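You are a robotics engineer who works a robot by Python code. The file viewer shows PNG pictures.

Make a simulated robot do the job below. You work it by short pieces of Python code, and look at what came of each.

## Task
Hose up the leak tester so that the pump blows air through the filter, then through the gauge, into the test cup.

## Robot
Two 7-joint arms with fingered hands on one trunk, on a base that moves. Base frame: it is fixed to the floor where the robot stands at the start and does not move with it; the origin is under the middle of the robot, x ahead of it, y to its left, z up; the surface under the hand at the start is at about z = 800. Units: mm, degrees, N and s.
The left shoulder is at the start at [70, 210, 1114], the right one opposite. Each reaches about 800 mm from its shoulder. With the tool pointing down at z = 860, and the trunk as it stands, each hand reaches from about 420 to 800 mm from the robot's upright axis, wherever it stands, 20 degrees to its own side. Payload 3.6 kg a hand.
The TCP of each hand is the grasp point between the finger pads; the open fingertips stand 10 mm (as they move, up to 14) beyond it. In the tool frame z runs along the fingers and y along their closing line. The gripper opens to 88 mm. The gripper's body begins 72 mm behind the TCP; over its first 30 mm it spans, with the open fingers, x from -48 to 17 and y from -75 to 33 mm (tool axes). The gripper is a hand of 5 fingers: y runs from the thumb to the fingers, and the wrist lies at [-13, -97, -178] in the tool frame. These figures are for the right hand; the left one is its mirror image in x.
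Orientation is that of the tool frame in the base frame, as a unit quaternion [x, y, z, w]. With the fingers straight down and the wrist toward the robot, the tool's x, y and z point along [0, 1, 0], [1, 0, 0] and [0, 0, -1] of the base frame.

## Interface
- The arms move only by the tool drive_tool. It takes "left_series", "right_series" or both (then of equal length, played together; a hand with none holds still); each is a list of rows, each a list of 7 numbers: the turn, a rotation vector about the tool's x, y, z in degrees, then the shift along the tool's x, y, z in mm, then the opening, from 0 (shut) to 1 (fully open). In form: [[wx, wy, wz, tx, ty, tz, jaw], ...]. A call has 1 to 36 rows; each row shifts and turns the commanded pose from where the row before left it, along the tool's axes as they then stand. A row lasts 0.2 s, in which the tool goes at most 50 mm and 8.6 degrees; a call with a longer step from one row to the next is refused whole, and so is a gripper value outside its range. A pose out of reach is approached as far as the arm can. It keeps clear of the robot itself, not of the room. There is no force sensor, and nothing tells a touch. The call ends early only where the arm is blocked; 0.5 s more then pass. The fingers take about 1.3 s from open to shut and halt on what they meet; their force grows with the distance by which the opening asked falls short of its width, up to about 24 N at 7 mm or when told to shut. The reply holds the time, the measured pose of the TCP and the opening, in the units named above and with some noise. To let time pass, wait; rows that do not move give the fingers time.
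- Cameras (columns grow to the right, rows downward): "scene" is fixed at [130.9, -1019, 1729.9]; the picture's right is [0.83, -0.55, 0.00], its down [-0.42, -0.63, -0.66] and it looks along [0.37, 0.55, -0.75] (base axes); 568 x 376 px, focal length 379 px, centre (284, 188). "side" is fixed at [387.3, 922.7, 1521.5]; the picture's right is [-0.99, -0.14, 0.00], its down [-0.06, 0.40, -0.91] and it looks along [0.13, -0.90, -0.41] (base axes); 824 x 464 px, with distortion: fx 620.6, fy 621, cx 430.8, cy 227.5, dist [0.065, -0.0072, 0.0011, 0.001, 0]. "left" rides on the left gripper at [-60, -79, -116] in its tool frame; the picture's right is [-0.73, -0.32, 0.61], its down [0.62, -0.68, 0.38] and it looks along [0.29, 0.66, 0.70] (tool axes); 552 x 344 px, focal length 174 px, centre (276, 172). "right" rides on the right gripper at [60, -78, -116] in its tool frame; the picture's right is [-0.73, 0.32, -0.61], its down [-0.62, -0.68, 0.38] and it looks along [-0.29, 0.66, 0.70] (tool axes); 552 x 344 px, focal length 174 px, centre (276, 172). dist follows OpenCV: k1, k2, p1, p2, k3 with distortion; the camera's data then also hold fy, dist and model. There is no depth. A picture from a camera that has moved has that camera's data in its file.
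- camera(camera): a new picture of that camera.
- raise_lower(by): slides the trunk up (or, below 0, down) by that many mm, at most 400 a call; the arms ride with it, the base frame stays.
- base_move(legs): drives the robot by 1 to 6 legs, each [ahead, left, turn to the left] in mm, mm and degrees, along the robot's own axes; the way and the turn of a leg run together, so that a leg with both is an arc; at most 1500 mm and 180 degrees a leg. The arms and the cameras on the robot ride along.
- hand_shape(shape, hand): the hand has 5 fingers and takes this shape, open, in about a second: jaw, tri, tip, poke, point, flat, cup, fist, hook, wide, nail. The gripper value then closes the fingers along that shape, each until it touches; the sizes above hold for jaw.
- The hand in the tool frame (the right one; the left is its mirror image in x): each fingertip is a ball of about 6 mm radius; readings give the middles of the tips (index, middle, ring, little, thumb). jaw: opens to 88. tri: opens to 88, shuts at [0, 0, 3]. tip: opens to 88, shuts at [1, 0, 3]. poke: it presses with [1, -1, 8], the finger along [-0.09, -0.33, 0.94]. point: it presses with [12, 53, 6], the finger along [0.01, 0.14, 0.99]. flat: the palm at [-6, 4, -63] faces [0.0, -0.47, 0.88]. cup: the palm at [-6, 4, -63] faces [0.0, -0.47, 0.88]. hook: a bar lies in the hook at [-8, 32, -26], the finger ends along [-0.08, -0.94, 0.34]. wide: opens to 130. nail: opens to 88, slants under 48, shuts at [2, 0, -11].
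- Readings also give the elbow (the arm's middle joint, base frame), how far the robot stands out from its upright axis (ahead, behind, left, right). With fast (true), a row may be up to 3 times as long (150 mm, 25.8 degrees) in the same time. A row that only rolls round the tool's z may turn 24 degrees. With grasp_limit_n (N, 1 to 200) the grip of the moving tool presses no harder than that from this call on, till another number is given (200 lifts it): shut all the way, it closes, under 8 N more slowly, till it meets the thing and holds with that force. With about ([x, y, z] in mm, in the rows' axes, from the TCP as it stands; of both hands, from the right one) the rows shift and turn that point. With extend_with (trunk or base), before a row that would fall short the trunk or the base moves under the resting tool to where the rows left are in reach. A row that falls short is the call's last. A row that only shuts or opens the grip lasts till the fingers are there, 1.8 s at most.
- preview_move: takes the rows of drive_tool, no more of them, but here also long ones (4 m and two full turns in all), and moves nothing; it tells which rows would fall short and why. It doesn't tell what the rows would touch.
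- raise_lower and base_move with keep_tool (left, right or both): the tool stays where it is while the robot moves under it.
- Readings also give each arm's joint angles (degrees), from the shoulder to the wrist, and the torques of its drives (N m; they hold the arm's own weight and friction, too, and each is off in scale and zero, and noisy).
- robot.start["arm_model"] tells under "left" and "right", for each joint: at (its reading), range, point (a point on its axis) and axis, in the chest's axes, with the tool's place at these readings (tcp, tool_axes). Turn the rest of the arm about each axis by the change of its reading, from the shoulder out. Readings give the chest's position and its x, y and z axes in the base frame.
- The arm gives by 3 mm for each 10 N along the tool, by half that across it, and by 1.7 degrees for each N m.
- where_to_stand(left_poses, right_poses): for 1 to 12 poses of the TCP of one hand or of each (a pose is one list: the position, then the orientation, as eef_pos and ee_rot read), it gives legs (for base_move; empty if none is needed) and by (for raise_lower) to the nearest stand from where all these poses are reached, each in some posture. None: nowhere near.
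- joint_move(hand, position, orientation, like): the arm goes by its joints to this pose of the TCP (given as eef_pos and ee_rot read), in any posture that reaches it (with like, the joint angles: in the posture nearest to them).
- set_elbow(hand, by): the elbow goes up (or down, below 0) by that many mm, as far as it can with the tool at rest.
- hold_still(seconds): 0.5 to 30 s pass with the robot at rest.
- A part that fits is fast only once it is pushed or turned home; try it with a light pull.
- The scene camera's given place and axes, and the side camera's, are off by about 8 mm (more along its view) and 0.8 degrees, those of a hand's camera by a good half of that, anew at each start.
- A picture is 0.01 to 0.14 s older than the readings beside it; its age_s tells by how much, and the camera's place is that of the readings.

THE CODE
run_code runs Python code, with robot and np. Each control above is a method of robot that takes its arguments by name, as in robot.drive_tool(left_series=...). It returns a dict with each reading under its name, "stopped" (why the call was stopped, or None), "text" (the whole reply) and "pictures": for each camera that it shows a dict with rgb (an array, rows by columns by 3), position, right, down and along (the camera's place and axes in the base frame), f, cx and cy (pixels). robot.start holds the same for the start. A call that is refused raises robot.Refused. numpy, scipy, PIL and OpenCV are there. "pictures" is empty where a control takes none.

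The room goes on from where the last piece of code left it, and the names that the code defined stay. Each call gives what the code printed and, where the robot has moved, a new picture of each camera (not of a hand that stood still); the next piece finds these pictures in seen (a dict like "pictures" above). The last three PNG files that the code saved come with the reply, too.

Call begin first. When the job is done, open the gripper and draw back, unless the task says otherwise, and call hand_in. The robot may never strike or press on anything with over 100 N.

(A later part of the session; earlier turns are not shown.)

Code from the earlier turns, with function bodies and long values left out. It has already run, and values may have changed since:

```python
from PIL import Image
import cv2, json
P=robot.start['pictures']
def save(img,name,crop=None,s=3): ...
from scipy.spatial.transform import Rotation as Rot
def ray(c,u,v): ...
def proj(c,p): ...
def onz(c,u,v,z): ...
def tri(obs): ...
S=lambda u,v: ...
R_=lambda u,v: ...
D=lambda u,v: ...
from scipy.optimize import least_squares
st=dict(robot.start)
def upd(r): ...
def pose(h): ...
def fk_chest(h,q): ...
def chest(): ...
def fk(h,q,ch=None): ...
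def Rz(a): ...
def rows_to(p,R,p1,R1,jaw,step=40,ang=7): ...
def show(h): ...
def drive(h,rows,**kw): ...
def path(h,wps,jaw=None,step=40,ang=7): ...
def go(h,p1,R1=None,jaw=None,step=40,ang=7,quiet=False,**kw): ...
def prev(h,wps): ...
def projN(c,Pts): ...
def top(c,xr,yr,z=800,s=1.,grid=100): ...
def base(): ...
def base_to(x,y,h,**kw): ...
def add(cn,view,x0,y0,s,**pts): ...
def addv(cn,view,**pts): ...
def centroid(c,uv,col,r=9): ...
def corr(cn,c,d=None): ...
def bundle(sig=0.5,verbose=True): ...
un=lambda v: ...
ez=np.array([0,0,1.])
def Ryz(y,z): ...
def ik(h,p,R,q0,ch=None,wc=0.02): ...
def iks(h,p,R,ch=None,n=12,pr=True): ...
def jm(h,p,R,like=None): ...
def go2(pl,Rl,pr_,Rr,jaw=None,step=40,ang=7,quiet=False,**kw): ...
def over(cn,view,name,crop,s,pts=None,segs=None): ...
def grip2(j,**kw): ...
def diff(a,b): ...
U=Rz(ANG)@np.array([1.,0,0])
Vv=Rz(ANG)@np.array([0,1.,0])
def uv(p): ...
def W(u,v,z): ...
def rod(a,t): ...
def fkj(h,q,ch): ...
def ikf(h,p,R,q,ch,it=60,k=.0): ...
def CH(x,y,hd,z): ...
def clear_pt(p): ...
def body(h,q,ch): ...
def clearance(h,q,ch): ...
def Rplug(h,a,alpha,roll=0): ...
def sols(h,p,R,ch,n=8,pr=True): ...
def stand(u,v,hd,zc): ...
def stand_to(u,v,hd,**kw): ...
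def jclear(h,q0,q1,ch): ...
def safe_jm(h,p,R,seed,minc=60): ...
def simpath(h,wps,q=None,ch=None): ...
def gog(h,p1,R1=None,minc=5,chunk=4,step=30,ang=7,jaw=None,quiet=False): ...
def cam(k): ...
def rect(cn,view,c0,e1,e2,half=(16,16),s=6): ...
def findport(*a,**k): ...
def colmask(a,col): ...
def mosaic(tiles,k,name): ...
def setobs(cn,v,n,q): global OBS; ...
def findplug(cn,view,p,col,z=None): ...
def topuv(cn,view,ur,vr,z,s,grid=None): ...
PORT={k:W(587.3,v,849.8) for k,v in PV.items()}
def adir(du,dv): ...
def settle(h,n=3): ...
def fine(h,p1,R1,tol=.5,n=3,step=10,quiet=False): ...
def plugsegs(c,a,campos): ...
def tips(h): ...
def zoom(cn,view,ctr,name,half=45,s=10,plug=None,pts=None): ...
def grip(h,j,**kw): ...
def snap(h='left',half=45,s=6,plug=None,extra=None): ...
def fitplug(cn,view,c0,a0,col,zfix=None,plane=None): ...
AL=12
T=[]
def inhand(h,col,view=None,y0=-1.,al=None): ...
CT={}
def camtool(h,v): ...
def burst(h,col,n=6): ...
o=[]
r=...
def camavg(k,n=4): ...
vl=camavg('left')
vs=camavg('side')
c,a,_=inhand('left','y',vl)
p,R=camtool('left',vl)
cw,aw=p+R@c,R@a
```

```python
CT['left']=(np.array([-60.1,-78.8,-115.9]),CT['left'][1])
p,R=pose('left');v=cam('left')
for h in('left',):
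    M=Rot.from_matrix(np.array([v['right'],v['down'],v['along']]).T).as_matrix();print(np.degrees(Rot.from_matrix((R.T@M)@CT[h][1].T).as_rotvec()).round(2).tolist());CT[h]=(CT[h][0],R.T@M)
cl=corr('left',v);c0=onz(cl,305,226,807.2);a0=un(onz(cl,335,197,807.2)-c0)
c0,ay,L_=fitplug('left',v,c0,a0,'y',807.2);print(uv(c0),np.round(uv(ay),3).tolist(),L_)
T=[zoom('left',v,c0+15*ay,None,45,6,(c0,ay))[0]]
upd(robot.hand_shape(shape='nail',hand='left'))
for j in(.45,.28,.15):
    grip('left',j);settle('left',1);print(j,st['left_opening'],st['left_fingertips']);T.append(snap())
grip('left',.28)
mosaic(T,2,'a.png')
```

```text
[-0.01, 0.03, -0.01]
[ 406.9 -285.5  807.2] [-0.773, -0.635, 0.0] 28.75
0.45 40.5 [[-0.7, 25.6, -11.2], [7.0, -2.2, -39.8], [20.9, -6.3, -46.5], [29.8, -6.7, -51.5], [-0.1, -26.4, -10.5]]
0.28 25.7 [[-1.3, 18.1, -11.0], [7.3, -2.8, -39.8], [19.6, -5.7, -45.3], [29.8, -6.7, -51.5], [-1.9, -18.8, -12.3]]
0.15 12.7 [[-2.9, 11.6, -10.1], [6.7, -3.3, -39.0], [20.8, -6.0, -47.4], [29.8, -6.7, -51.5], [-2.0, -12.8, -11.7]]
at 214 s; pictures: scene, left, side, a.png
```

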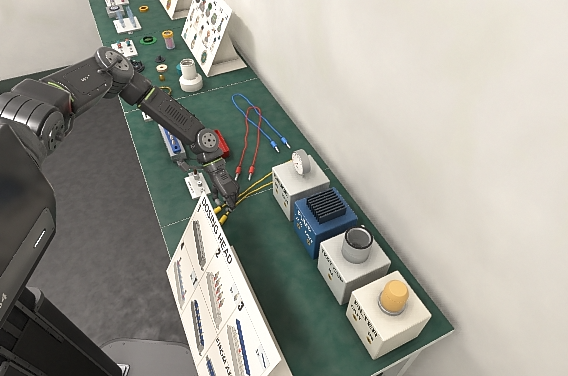

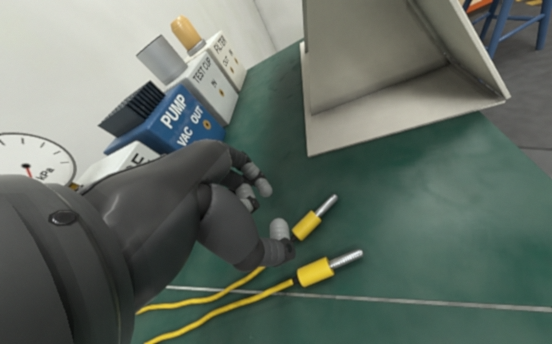

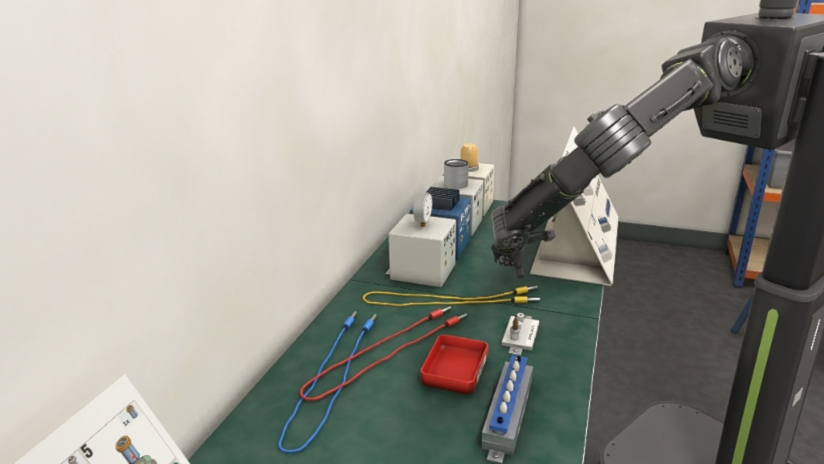

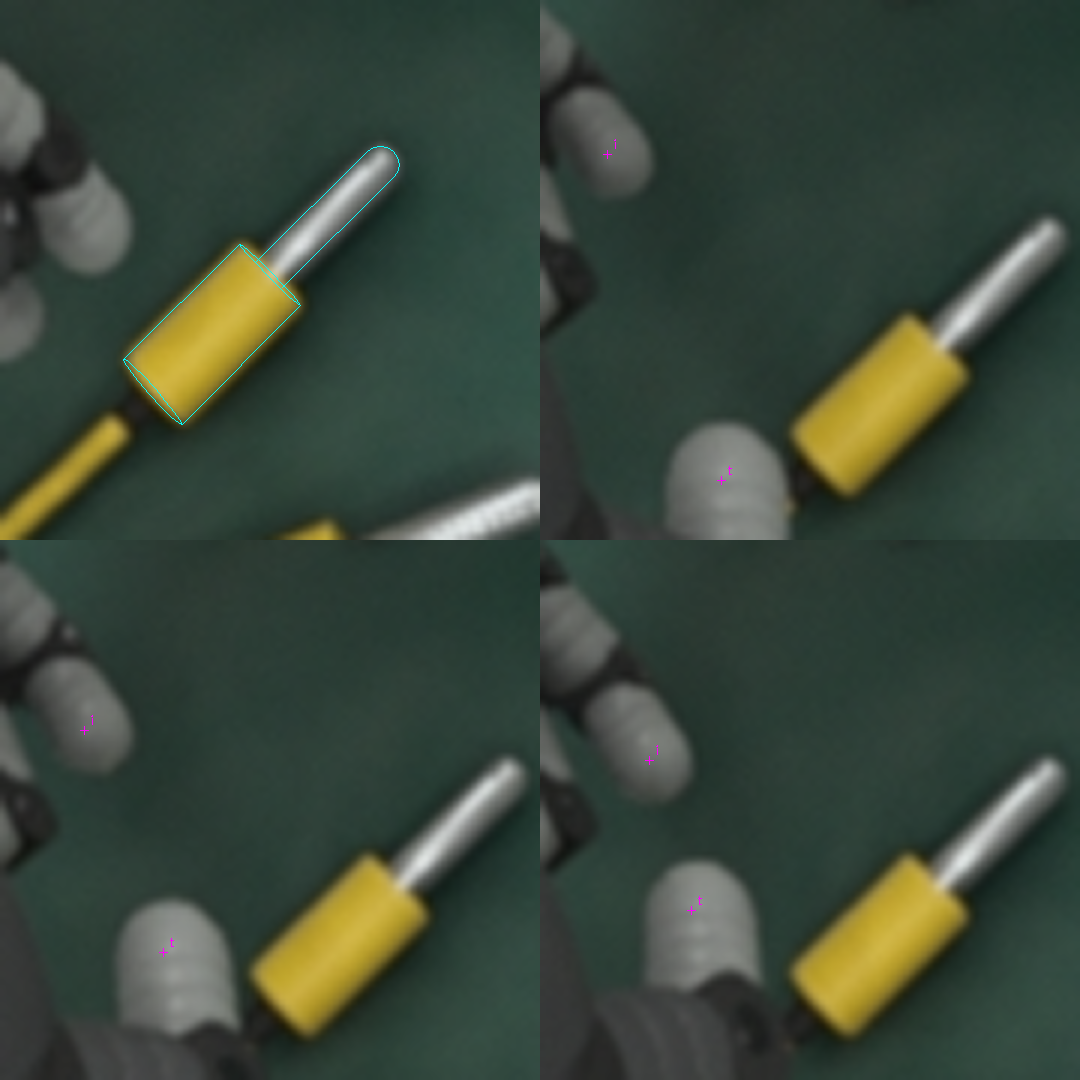

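```python
v=cam('left');cl=corr('left',v)
c1=onz(cl,315,271,807.2);a1=un(onz(cl,360,253,807.2)-c1)
c1,a1,L_=fitplug('left',v,c1,a1,'y',807.2);print(uv(c1),np.round(uv(a1),3).tolist(),L_)
AL=12
NC=np.array([-1.5,0,-11.])
Rg=Rplug('left',a1,AL,0)
def nailpose(c,a,R,z): return np.r_[(c-1.5*a)[:2],z]-R@NC
gog('left',nailpose(c1,a1,Rg,835),Rg)
grip('left',.27)
fine('left',nailpose(c1,a1,Rg,815),Rg,n=2,step=6)
T=[snap(plug=(c1,a1))]
for i in range(6):
    drive('left',path('left',[(pose('left')[0]-[0,0,2],None)]));p,R,sd=settle('left',2)
    print(i,uv(p+R@NC),st['left_joint torques'],{k:float(round(v[2],1)) for k,v in tips('left').items()})
    if i and zprev-p[2]<1.0: break
    zprev=p[2]
T.append(snap(plug=(c1,a1)));mosaic(T,2,'a.png')
```

```text
[ 402.2 -243.7  807.2] [-0.942, -0.336, 0.0] 28.75
left uv [ 401.6 -244.5  824.4] err [-1.3 -1.1  0.5] q [-21.0, 75.0, -26.0, 82.0, 142.0, -36.0, -90.0] (50, 'knuckle', 'table')
left at [ 402.4 -244.2  804.9] err [-0.5 -0.8  1. ] 0.29 it 2 q [-17.0, 71.0, -28.0, 78.0, 138.0, -38.0, -89.0] (30, 'knuckle', 'table')
0 [ 402.6 -243.4  814.4] [2.13, 9.62, 4.71, 0.17, 0.01, 0.03, -0.01] {'i': 815.0, 'm': 840.1, 't': 814.9}
1 [ 403.2 -242.9  813.6] [1.27, 9.08, 4.39, 0.15, -0.01, 0.14, -0.08] {'i': 812.3, 'm': 839.3, 't': 814.1}
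at 224 s; pictures: scene, left, side, a.png
```

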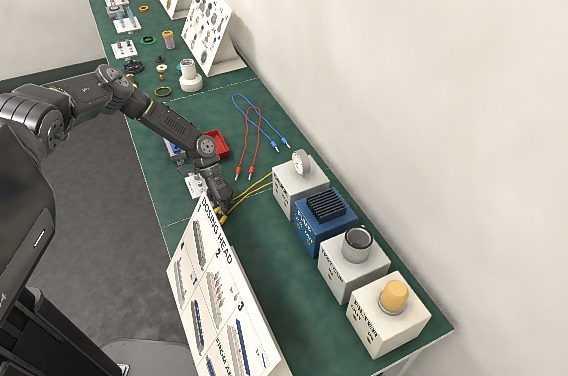

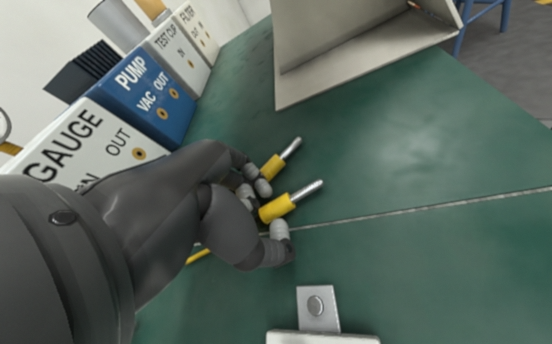

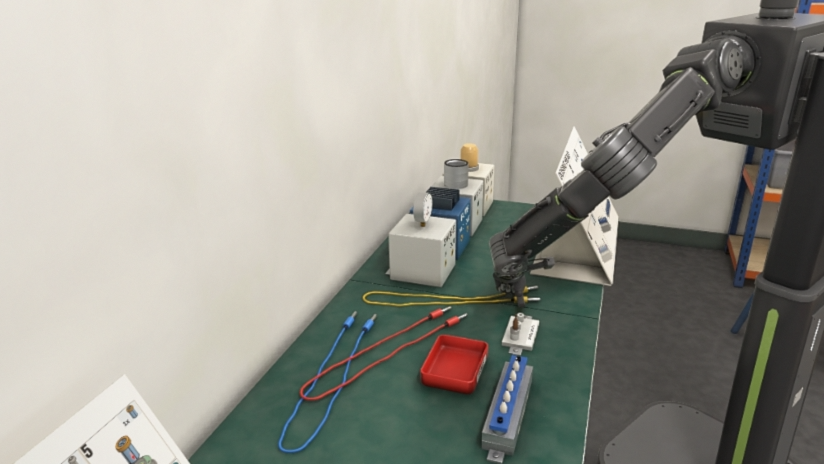

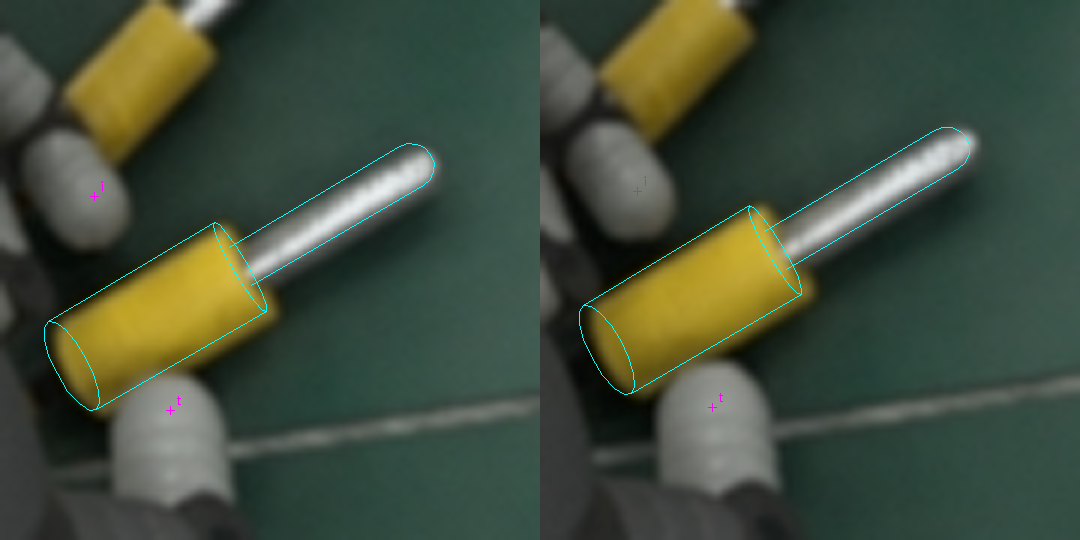

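```python
vs=camavg('side');vc=camavg('scene')
mosaic([zoom('side',vs,c1+[0,0,15],None,35,10,(c1,a1),tips('left'))[0],zoom('left',cam('left'),c1,None,70,5,None,tips('left'))[0]],2,'a.png')
print(st['left_fingertips'])
```

```text
[[-2.3, 17.8, -9.5], [6.7, -3.3, -39.0], [20.8, -6.0, -47.4], [29.8, -6.7, -51.5], [-2.6, -18.6, -11.2]]
at 224 s; pictures: a.png
```

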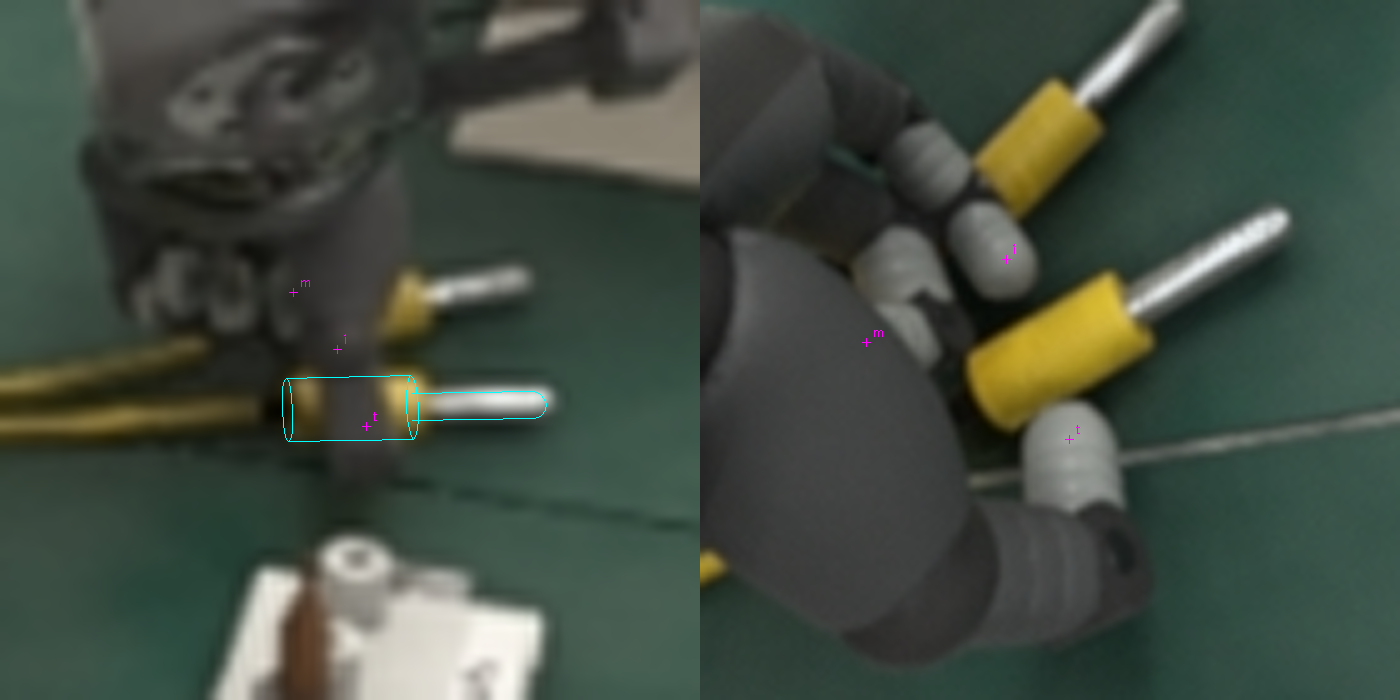

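```python
def force(h,tau,tau0):
    p,R,pts,axs=fkj(h,st[h+'_joint angles'],chest());J=np.vstack([np.cross(axs,(p-pts)/1000).T,axs.T])
    wt=np.array([1,1,1,1.5,8,8,12.]);F=np.linalg.lstsq((J[:3].T)*wt[:,None],(np.array(tau)-tau0)*wt,rcond=None)[0];return uv(F)
tau0=np.array([2.13, 9.62, 4.71, 0.17, 0.01, 0.03, -0.01])
for i in range(3):
    drive('left',path('left',[(pose('left')[0]-[0,0,2],None)]));p,R,sd=settle('left',2)
    print(i,uv(p+R@NC),st['left_joint torques'],force('left',st['left_joint torques'],tau0),{k:float(round(v[2],1)) for k,v in tips('left').items()},st['left_fingertips'])
    if np.linalg.norm(force('left',st['left_joint torques'],tau0))>9: break
Image.fromarray(snap(half=70,s=5)).save('a.png')
```

```text
0 [ 401.7 -243.5  810.7] [2.08, 9.67, 5.13, 0.25, 0.1, -0.07, -0.05] [-0.2 -0.   1. ] {'i': 809.7, 'm': 836.4, 't': 811.1} [[-0.6, 18.3, -10.3], [6.7, -3.3, -39.0], [20.8, -6.0, -47.4], [29.8, -6.7, -51.5], [-1.9, -17.7, -11.3]]
1 [ 403.3 -243.8  809.2] [1.89, 10.06, 5.12, 0.32, 0.12, -0.04, -0.05] [-0.   0.1  1.4] {'i': 807.4, 'm': 834.9, 't': 809.6} [[-2.4, 18.3, -9.1], [6.7, -3.3, -39.0], [20.8, -6.0, -47.4], [29.8, -6.7, -51.5], [-1.9, -17.7, -11.3]]
2 [ 402.9 -244.1  806.6] [1.42, 9.45, 4.35, -0.18, -0.03, 0.01, -0.06] [-0.3  0.3 -0.6] {'i': 806.7, 'm': 833.1, 't': 807.0} [[-2.2, 18.6, -11.1], [7.0, -2.5, -39.9], [20.8, -6.0, -47.4], [29.8, -6.7, -51.5], [-1.4, -19.3, -11.4]]
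at 229 s; pictures: scene, left, side, a.png
```

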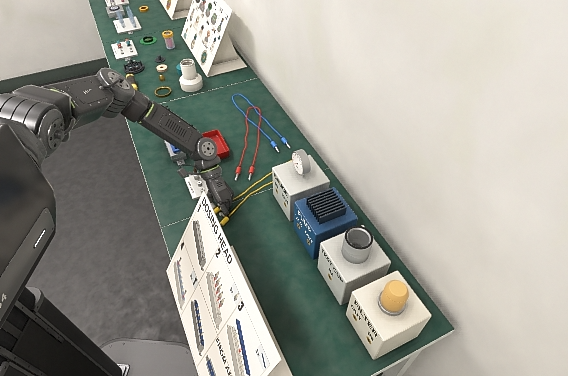

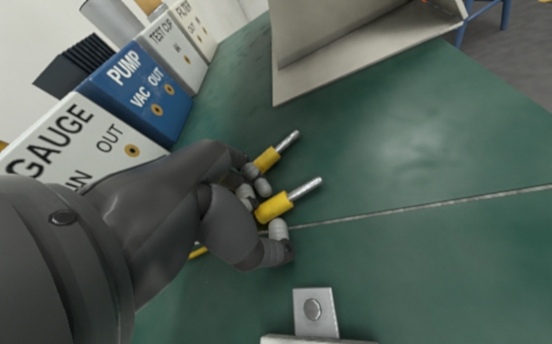

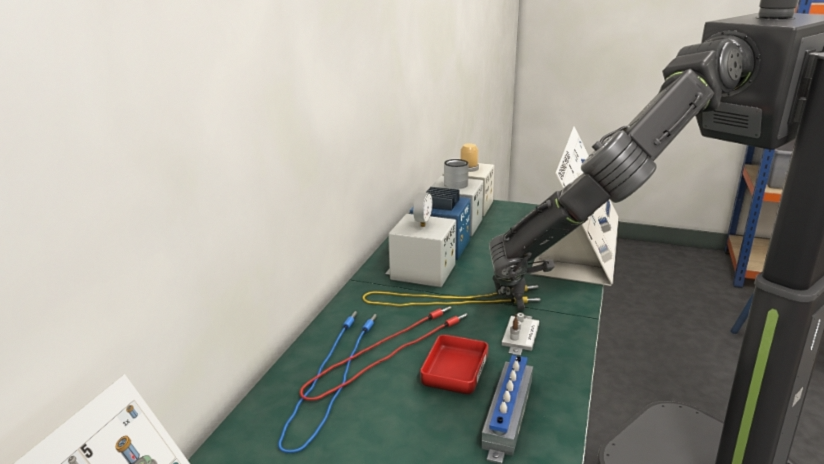

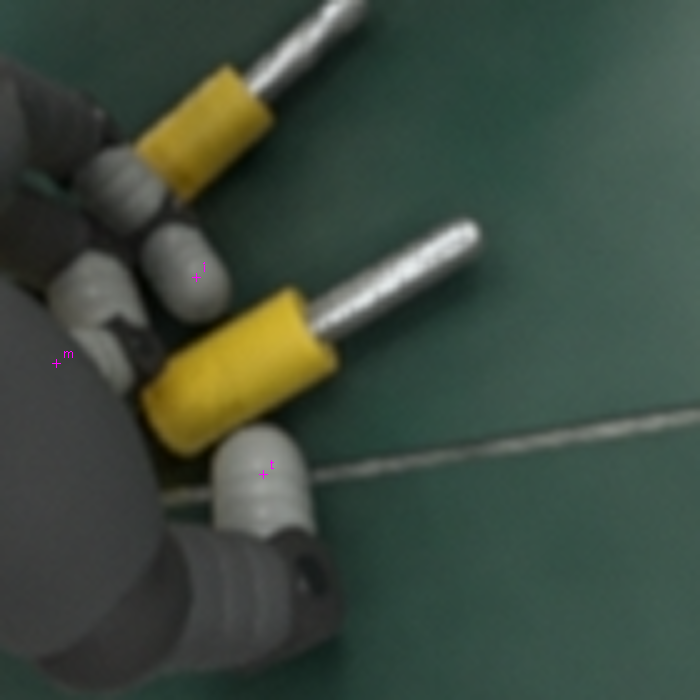

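```python
for i in range(2):
    drive('left',path('left',[(pose('left')[0]-[0,0,1.3],None)]));p,R,sd=settle('left',2);F=force('left',st['left_joint torques'],tau0)
    print(i,uv(p+R@NC),F,{k:float(round(v[2],1)) for k,v in tips('left').items()})
    if np.linalg.norm(F)>3: break
T=[]
grip('left',0.,grasp_limit_n=5);settle('left',2);print(st['left_opening'],st['left_fingertips']);T.append(snap())
grip('left',0.,grasp_limit_n=15);settle('left',2);print(st['left_opening'],st['left_fingertips']);T.append(snap())
go('left',pose('left')[0]+[0,0,16],None,step=8,quiet=True);settle('left',1);print(st['left_opening'],st['left_fingertips']);T.append(snap())
upd(robot.hold_still(seconds=3));print(st['left_opening'],st['left_fingertips']);T.append(snap())
mosaic(T,2,'a.png')
```

```text
0 [ 402.9 -244.2  806.6] [-0.7  0.  -3. ] {'i': 807.2, 'm': 833.1, 't': 808.3}
9.8 [[-3.2, 7.7, -10.3], [7.9, -2.7, -47.9], [20.9, -5.4, -53.2], [31.5, -6.2, -57.3], [-1.8, -14.0, -11.5]]
8.8 [[-3.4, 7.1, -11.2], [7.6, -2.3, -48.7], [21.2, -3.4, -54.9], [31.8, -4.8, -58.6], [-1.1, -12.9, -13.5]]
7.5 [[-3.4, 7.1, -11.2], [7.6, -2.3, -48.7], [21.2, -3.4, -54.9], [31.8, -4.8, -58.6], [-0.6, -13.0, -12.3]]
7.5 [[-3.4, 7.1, -11.2], [7.6, -2.3, -48.7], [21.2, -3.4, -54.9], [31.8, -4.8, -58.6], [-2.1, -12.5, -12.3]]
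at 239 s; pictures: scene, left, side, a.png
```

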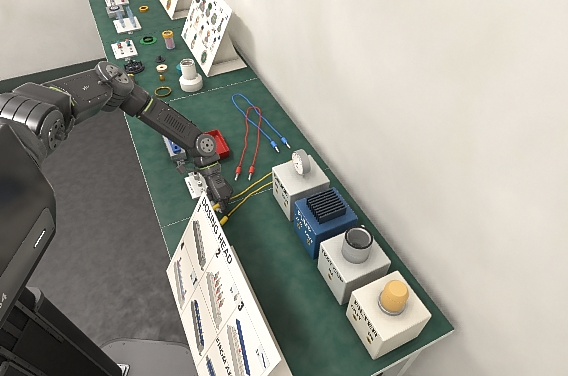

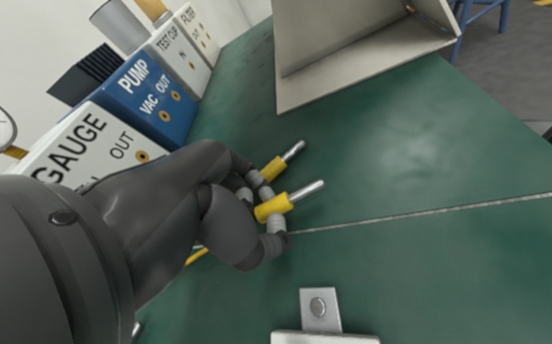

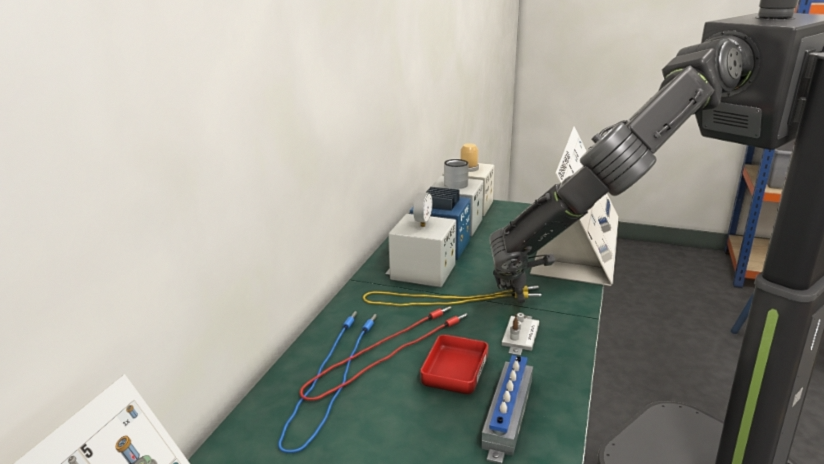

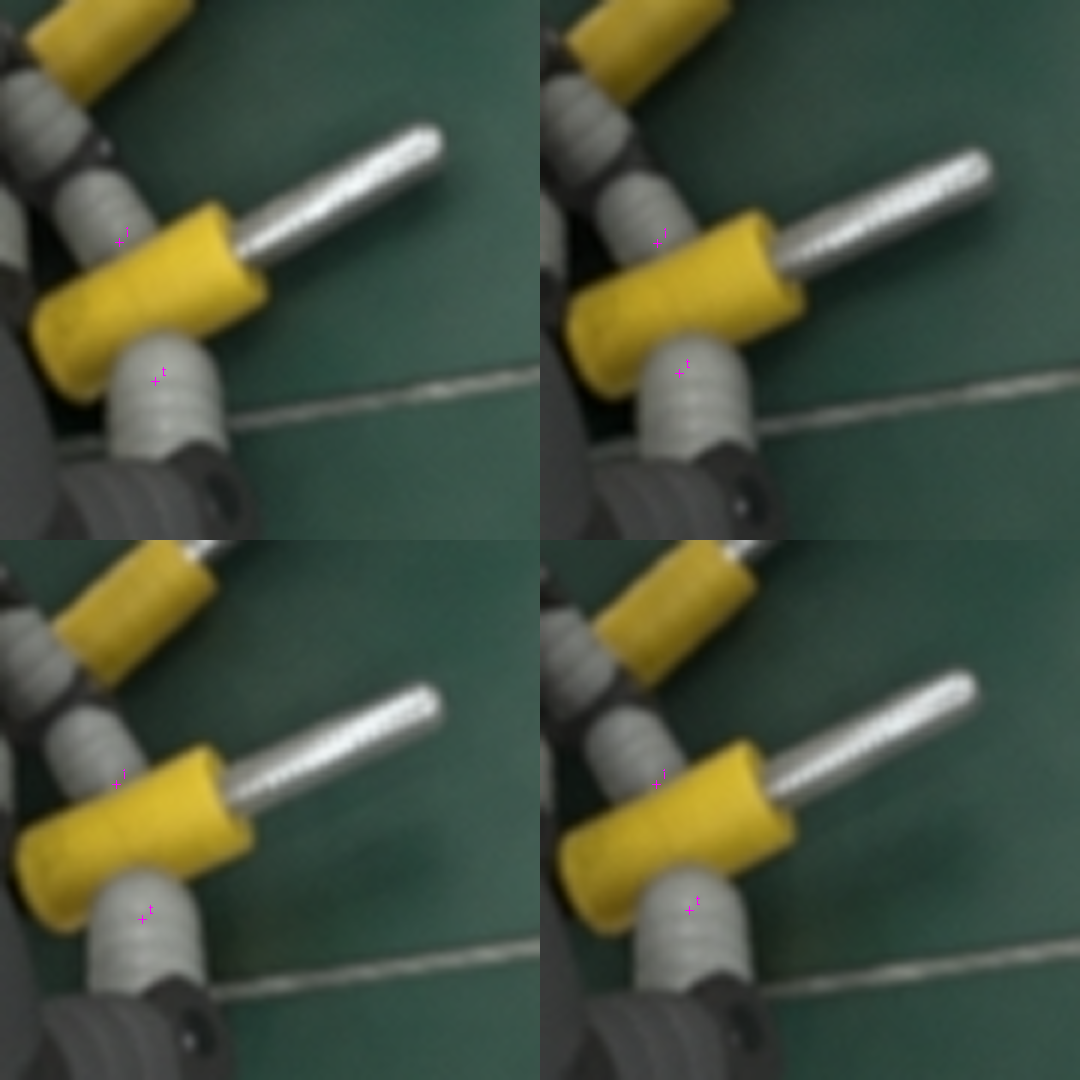

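```python
def pp(c,a,roll,h='left',al=None):
    R=Rplug(h,a,AL if al is None else al,roll);return np.array(c)-R@(NC*[1 if h=='left' else -1,1,1]),R
T=[]
for c,a,ro in[(W(420,-245,870),a1,20),(W(440,-250,885),Rz(-140)@U,38),(W(470,-250,885),Rz(-90)@U,38),(W(490,-260,880),Rz(-45)@U,38)]:
    if not gog('left',*pp(c,a,ro),minc=20,step=15,ang=5,chunk=6): break
    print(st['left_opening'],[st['left_fingertips'][k] for k in(0,4)]);T.append(snap())
    if st['left_opening']<3: break
mosaic(T,2,'a.png')
```

```text
left uv [ 417.3 -240.9  859.9] err [-0.6  0.8  0.3] q [-1.0, 82.0, -41.0, 91.0, 104.0, -42.0, -44.0] (76, 'knuckle', 'table')
7.5 [[-3.4, 7.1, -11.2], [-2.1, -12.5, -12.3]]
left uv [ 436.  -246.3  875.5] err [ 1.  -1.  -0.8] q [12.0, 75.0, -42.0, 87.0, 85.0, -64.0, -9.0] (72, 'palm', 'box')
7.2 [[-3.6, 8.3, -9.6], [-1.3, -12.5, -11.9]]
left uv [ 463.7 -249.3  875.5] err [ 0.5  1.5 -0.8] q [7.0, 78.0, -39.0, 85.0, 90.0, -53.0, 34.0] (65, 'palm', 'box')
6.7 [[-3.1, 7.5, -10.6], [-2.5, -12.9, -12.7]]
left uv [ 486.3 -265.8  872.7] err [ 0.5 -0.4  1.4] q [6.0, 80.0, -43.0, 90.0, 80.0, -44.0, 90.0] (72, 'palm', 'box')
6.6 [[-3.1, 7.5, -10.6], [-2.5, -12.9, -12.7]]
at 248 s; pictures: scene, left, side, a.png
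```

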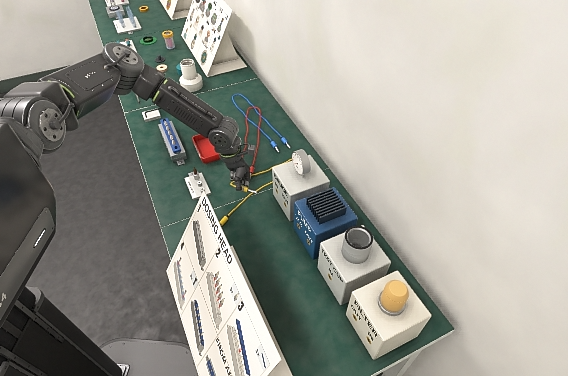

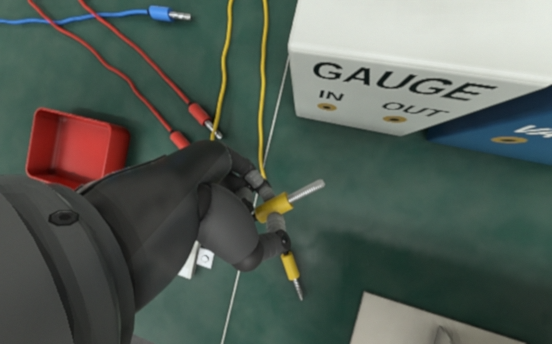

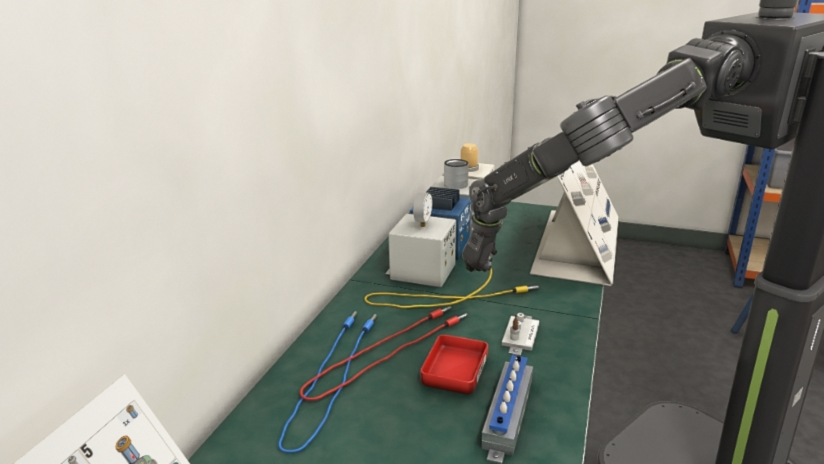

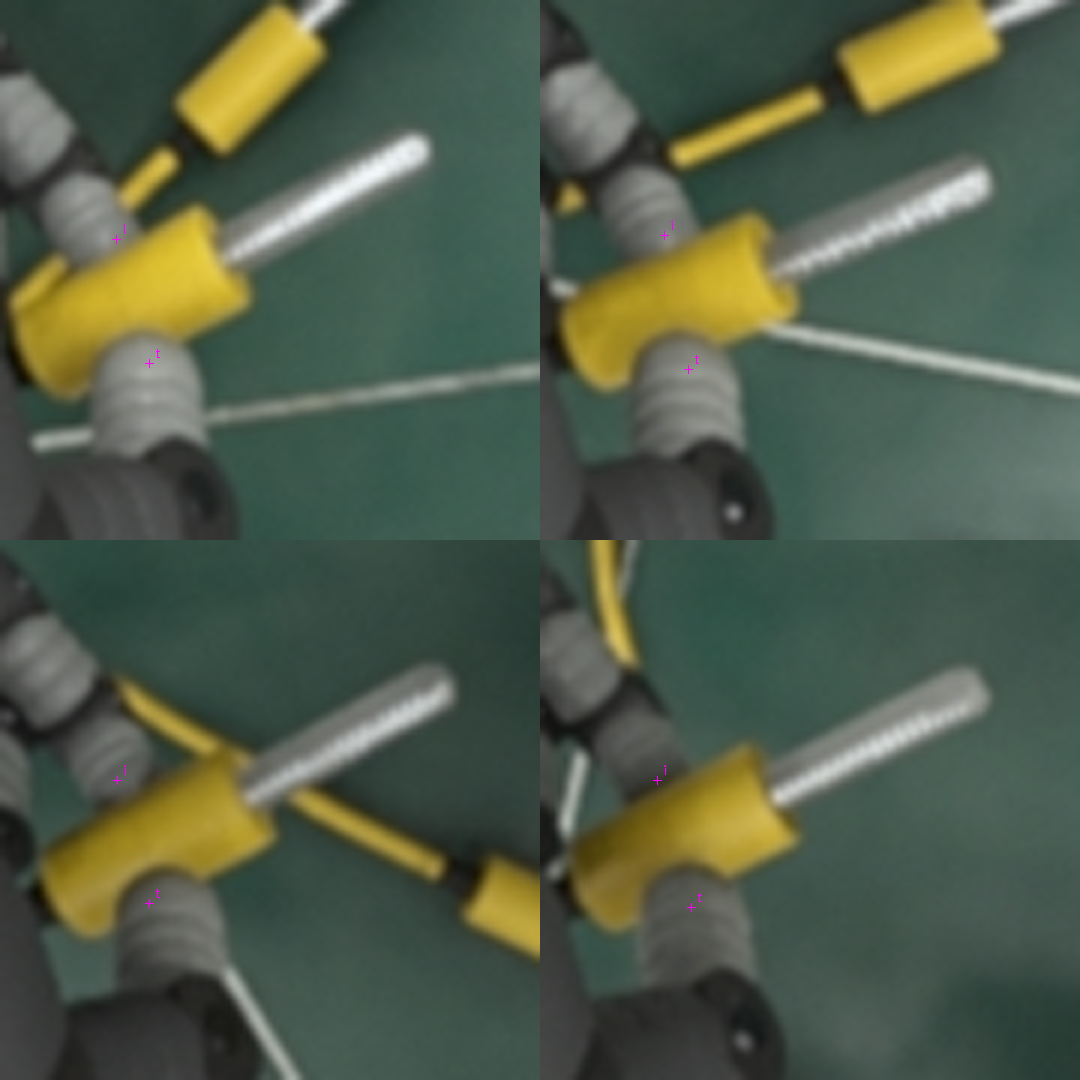

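```python
stand_to(-70,-670,-30,keep_tool='left');show('left');print(clearance('left',st['left_joint angles'],chest()))
T=[snap()]
for c,a,ro in[(W(500,-300,865),Rz(-15)@U,38),(PORT['gOUT']-79*U,U,38)]:
    if not gog('left',*pp(c,a,ro),minc=15,step=15,ang=5,chunk=4): break
    print(st['left_opening'],[st['left_fingertips'][k] for k in(0,4)]);T.append(snap())
settle('left',2)
vl=camavg('left',2);vs=camavg('side',6)
p,R=pose('left');cw=p+R@NC
T=[zoom('left',vl,cw+35*U,None,70,5,(cw,U),PORT)[0],zoom('side',vs,cw+35*U,None,25,14,(cw,U),PORT)[0]]
mosaic(T,2,'a.png')
```

```text
base [-176.8 -649.4  -38.8] None
stand [ -74.8 -668.9    0. ] -29.9
left p [ 437.8 -333.4  872.8] x [-0.68, 0.71, -0.17] z [-0.36, -0.52, -0.77] open 6.7 q [-7.0, 84.8, -42.8, 59.6, 127.5, -40.2, 34.5] elbow [212.8, -303.0, 1262.6] stop None
(77, 'palm', 'box')
left uv [ 500.1 -308.3  855.7] err [ 1.1 -1.5 -0.6] q [-3.0, 86.0, -47.0, 72.0, 107.0, -31.0, 88.0] (58, 'cam', 'box')
7.0 [[-3.7, 7.1, -11.6], [-0.4, -13.6, -12.2]]
left uv [ 508.9 -350.6  841.5] err [-0.2  1.6  0.4] q [2.0, 81.0, -48.0, 78.0, 85.0, -35.0, 123.0] (48, 'knuckle', 'table')
6.8 [[-1.6, 6.6, -11.4], [-3.2, -13.0, -11.4]]
at 258 s; pictures: scene, right, left, side, a.png
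```

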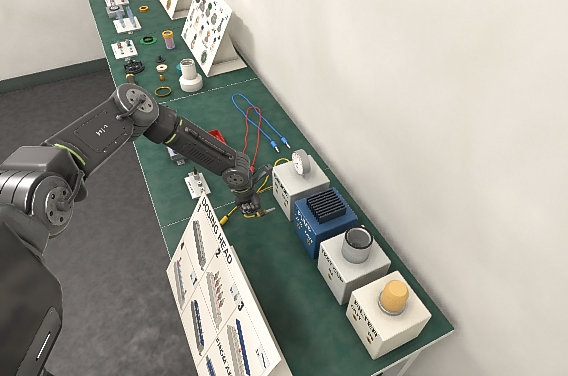

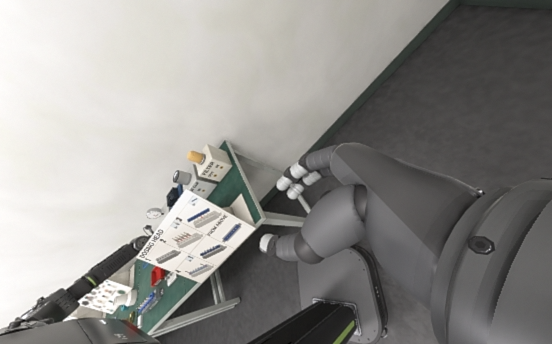

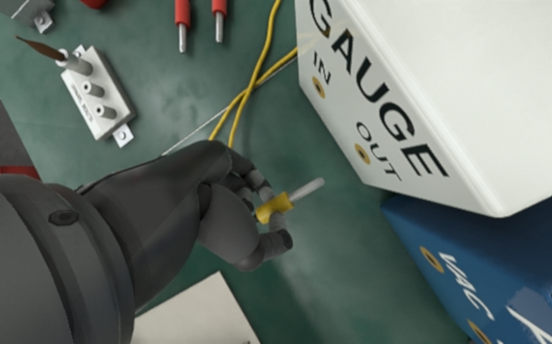

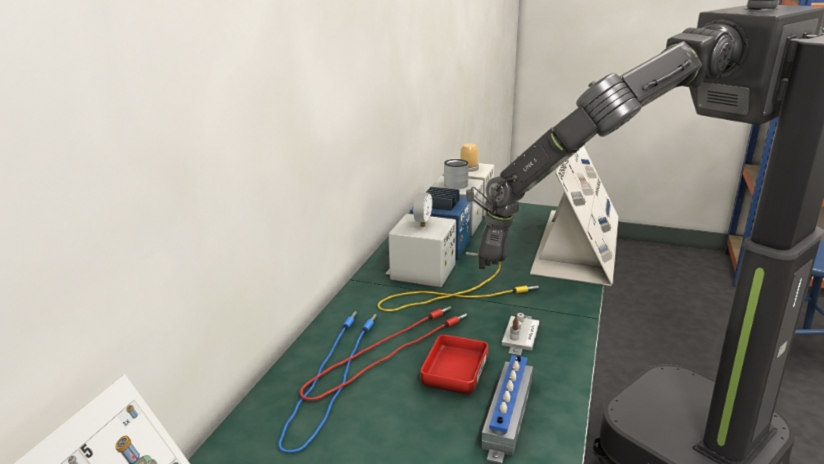

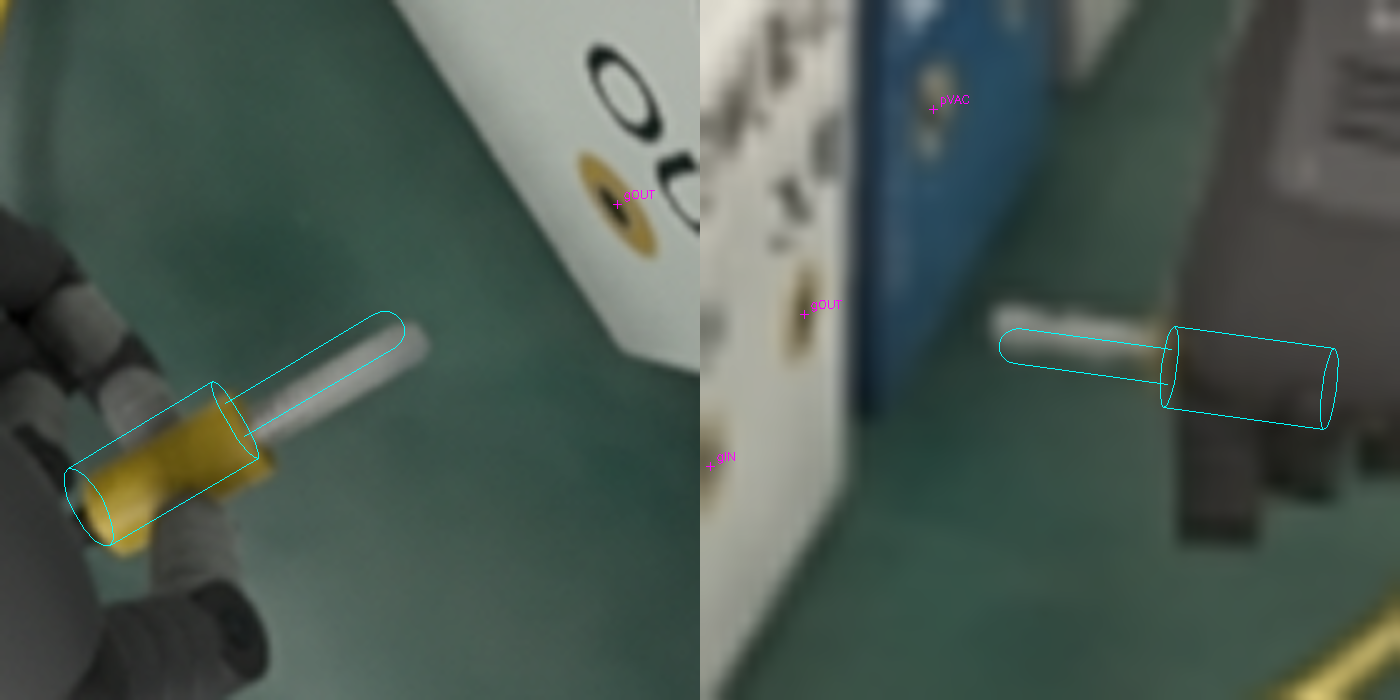

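```python
def nipmeas(cn,view,c,a,xr=(21,38),wid=9):
    cc_=corr(cn,view);d=un(c+30*a-cc_['position']);s_=un(np.cross(d,a))
    im,A_,B_=rect(cn,view,c+34*a,a,s_,(22,wid+4),4);A_=A_+34;xs=A_[0];ys=B_[:,0]
    f=im.astype(float);g=f[...,0]+.5*f[...,2]-.25*f[...,1];g=(g/255.)**1.0*255
    out=[]
    for x in np.linspace(*xr,6):
        pr=g[:,abs(xs-x)<1.7].mean(1);k=np.argmax(np.where(abs(ys)<wid-2,cv2.blur(pr[:,None],(1,15))[:,0],-1e9));y0=ys[k]
        lv=np.percentile(pr[abs(ys-y0)<2.2],30);e=[]
        for sg in(-1,1):
            m=(sg*(ys-y0)>5.5)&(sg*(ys-y0)<8.5)
            if not m.any(): break
            bg=np.median(pr[m])
            if lv-bg<15: break
            th=(lv+bg)/2;i=k
            while 0<i<len(ys)-1 and pr[i]>th: i+=sg
            e.append(ys[i]-sg*.25*(th-pr[i])/max(pr[i-sg]-pr[i],1e-3))
        if len(e)==2 and 3<e[1]-e[0]<11: out.append((x,(e[0]+e[1])/2,e[1]-e[0]))
    if len(out)<3: return None
    o=np.array(out);k=np.polyfit(o[:,0],o[:,1],1);m=abs(B_-np.polyval(k,A_))<1.5;pr=(g*m).sum(0)/np.maximum(m.sum(0),1)
    lv=np.percentile(pr[(xs>30)&(xs<39)],40);i=np.searchsorted(xs,36);bg=np.median(pr[xs>50]);xt=None
    if lv-bg>15:
        while i<len(xs)-1 and pr[i]>(lv+bg)/2: i+=1
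        xt=xs[i]-.12
    pts=[c+x*a+y*s_ for x,y,_ in o]
    tip=None if xt is None else c+(xt-3/max(abs(np.cross(d,a)@s_),.4)+.2)*a+np.polyval(k,xt-3)*s_
    return dict(cam=cc_,pts=pts,tip=tip,w=o[:,2].mean(),mmpx=np.linalg.norm(c+30*a-cc_['position'])/cc_['f'])
def plugpose(views,c,a,prior,ps=1.5,it=4,verbose=False,xr=(21,38)):
    for k in range(it):
        ms=[(cn,nipmeas(cn,v,c,a,xr)) for cn,v in views];ms=[(cn,m) for cn,m in ms if m]
        e1=un(np.cross(a,ez));e2=np.cross(a,e1)
        def res(x):
            c2=c+x[:3];a2=un(a+x[3]*e1+x[4]*e2);r=[]
            for cn,m in ms:
                o=m['cam']['position'];n=un(np.cross(c2-o,a2));sg=max(.25,m['mmpx']*.25)
                r+=[(p-o)@n/sg for p in m['pts']]
                if m['tip'] is not None:
                    d=un(m['tip']-o);t=un(a2-(a2@d)*d);r.append((c2+41*a2-m['tip'])@t/(sg*1.5))
            dv=c2-prior;r+=list((dv-(dv@a2)*a2)/ps);r.append(dv@a2/6);r+=[x[3]/.3,x[4]/.3]
            return np.array(r)
        s=least_squares(res,np.zeros(5),loss='soft_l1');c=c+s.x[:3];a=un(a+s.x[3]*e1+s.x[4]*e2)
    if verbose: print('  views',[(cn,len(m['pts']),round(m['w'],1),m['tip'] is not None) for cn,m in ms],'cost',round(s.cost,1))
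    return c,a,len(ms)
def pinch(h='left'):
    t=tips(h);return (t['i']+t['t'])/2
def portcheck(n,views):
    for cn,v in views:
        r=findport(cn,v,n,PORT[n])
        if r:
            cc_=corr(cn,v);d=un(PORT[n]-cc_['position']);e=r[0]-PORT[n];print('  port in',cn,uv(e-(e@d)*d),'px',(r[1]-proj(cc_,PORT[n])).round(2).tolist(),'r',round(r[2],1))
c,a,_=plugpose([('left',vl),('side',vs)],pinch(),U,pinch(),verbose=True)
print('c',uv(c),'pinch',uv(pinch()),'tip-port',uv(c+44*a-PORT['gOUT']),'angles',np.degrees(uv(a)[1:]))
portcheck('gOUT',[('left',vl),('side',vs)]);portcheck('gIN',[('left',vl),('side',vs)]);portcheck('pVAC',[('left',vl),('side',vs)])
mosaic([zoom('left',vl,c+35*U,None,70,5,(c,a),PORT)[0],zoom('side',vs,c+35*U,None,25,14,(c,a),PORT)[0]],2,'a.png')
```

```text
views [('left', 6, np.float64(6.3), True), ('side', 6, np.float64(6.5), True)] cost 0.4
c [ 509.4 -346.5  853. ] pinch [ 508.8 -346.   852.6] tip-port [-33.9  -1.4   2.7] angles [-0.4 -0.7]
  port in left [-0.2 -0.2 -0. ] px [-0.13, 0.35] r 8.6
  port in side [ 0.3  0.1 -0. ] px [-0.12, 0.01] r 8.8
  port in left [-0.2 -0.4 -0.2] px [0.02, 0.79] r 8.7
  port in side [ 0.1 -0.2  0.5] px [-0.03, -0.23] r 8.7
  port in left [-0.   0.5 -0.4] px [-0.87, -0.91] r 9.5
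  port in side [-0.3 -0.2  0.2] px [0.14, -0.07] r 9.2
at 258 s; pictures: a.png
```

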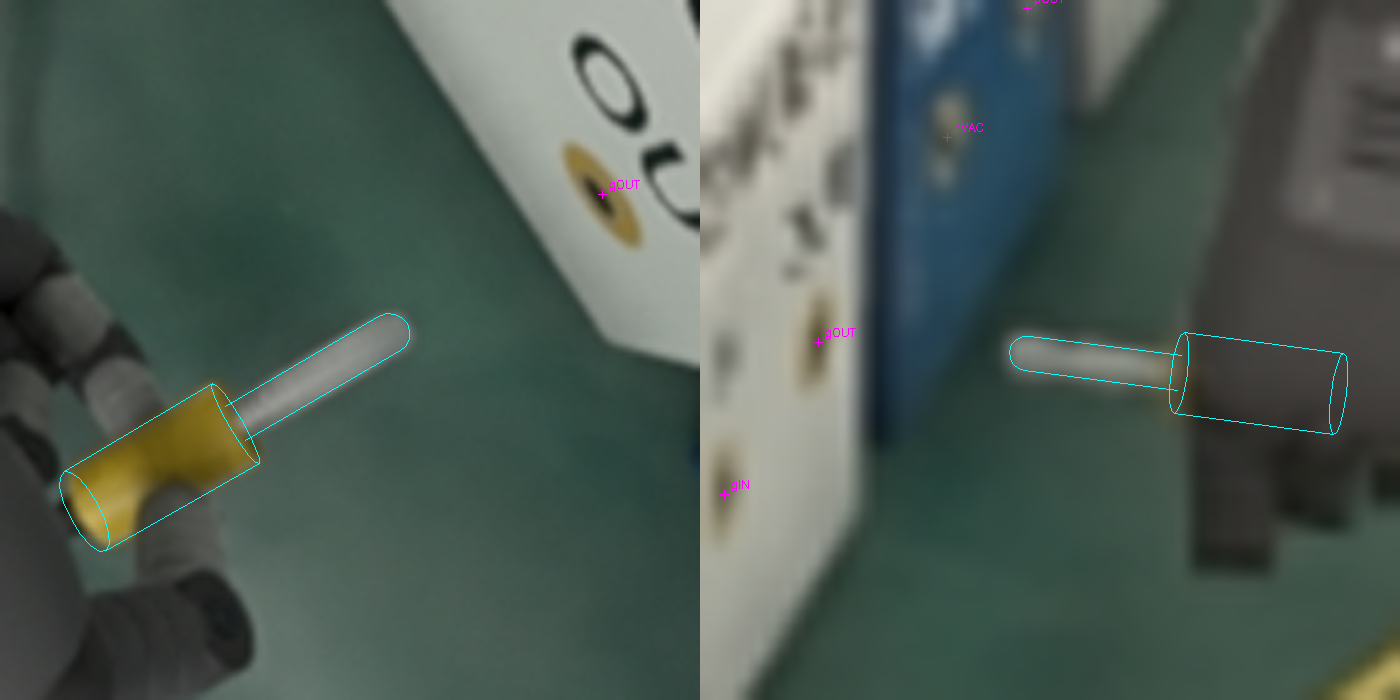

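```python
IH={}
def measure(n,h='left',cams=('left','side'),ns=5,pic=None,verbose=True,xr=(21,38)):
    p,R,_=settle(h,2);views=[(k,camavg(k,ns if k in('side','scene') else 2)) for k in cams]
    c0=p+R@IH['c'];a0=R@IH['a']
    c,a,nv=plugpose(views,c0,a0,pinch(h),verbose=verbose,xr=xr)
    dtip=(c+44*a)-(c0+44*a0)
    IH.update(c=R.T@(c-p),a=R.T@a,views=views,cw=c,aw=a)
    print(' tip-port',uv(c+44*a-PORT[n]),'angles',np.degrees(uv(a)[1:]),'c-pinch',uv(c-pinch(h)),'tip moved in hand',uv(dtip),'open',st[h+'_opening'],'nv',nv)
    if pic: mosaic([zoom(k,v,c+30*U,None,*((70,5) if k in('left','right') else (25,14)),(c,a),{n:PORT[n]})[0] for k,v in views],len(views),pic)
    return c,a
def align(n,gap,h='left',rot=True,tol=.4,off=(0,0)):
    p,R=pose(h);a=R@IH['a'];ax=np.cross(a,U)
    Q=Rot.from_rotvec(un(ax)*np.arcsin(np.linalg.norm(ax))).as_matrix() if rot and np.linalg.norm(ax)>.01 else np.eye(3)
    R1=Q@R;p1=PORT[n]-gap*U+off[0]*Vv+off[1]*ez-R1@(IH['c']+44*IH['a']);fine(h,p1,R1,tol=tol,n=2,step=6);return p1,R1
p,R=pose('left');IH.update(c=R.T@(c-p),a=R.T@a)
align('gOUT',14);measure('gOUT',pic='a.png');
```

```text
left at [ 528.5 -350.3  838.2] err [-0.3 -0.7 -0. ] 0.19 it 2 q [5.0, 78.0, -46.0, 73.0, 85.0, -38.0, 119.0] (32, 'cam', 'box')
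  views [('left', 6, np.float64(6.3), True), ('side', 6, np.float64(7.1), True)] cost 0.5
 tip-port [-15.8  -3.9   2.3] angles [-5.   3.4] c-pinch [-0.3  0.4  0.7] tip moved in hand [-1.6 -3.2  2.5] open 6.5 nv 2
at 264 s; pictures: scene, left, side, a.png
```

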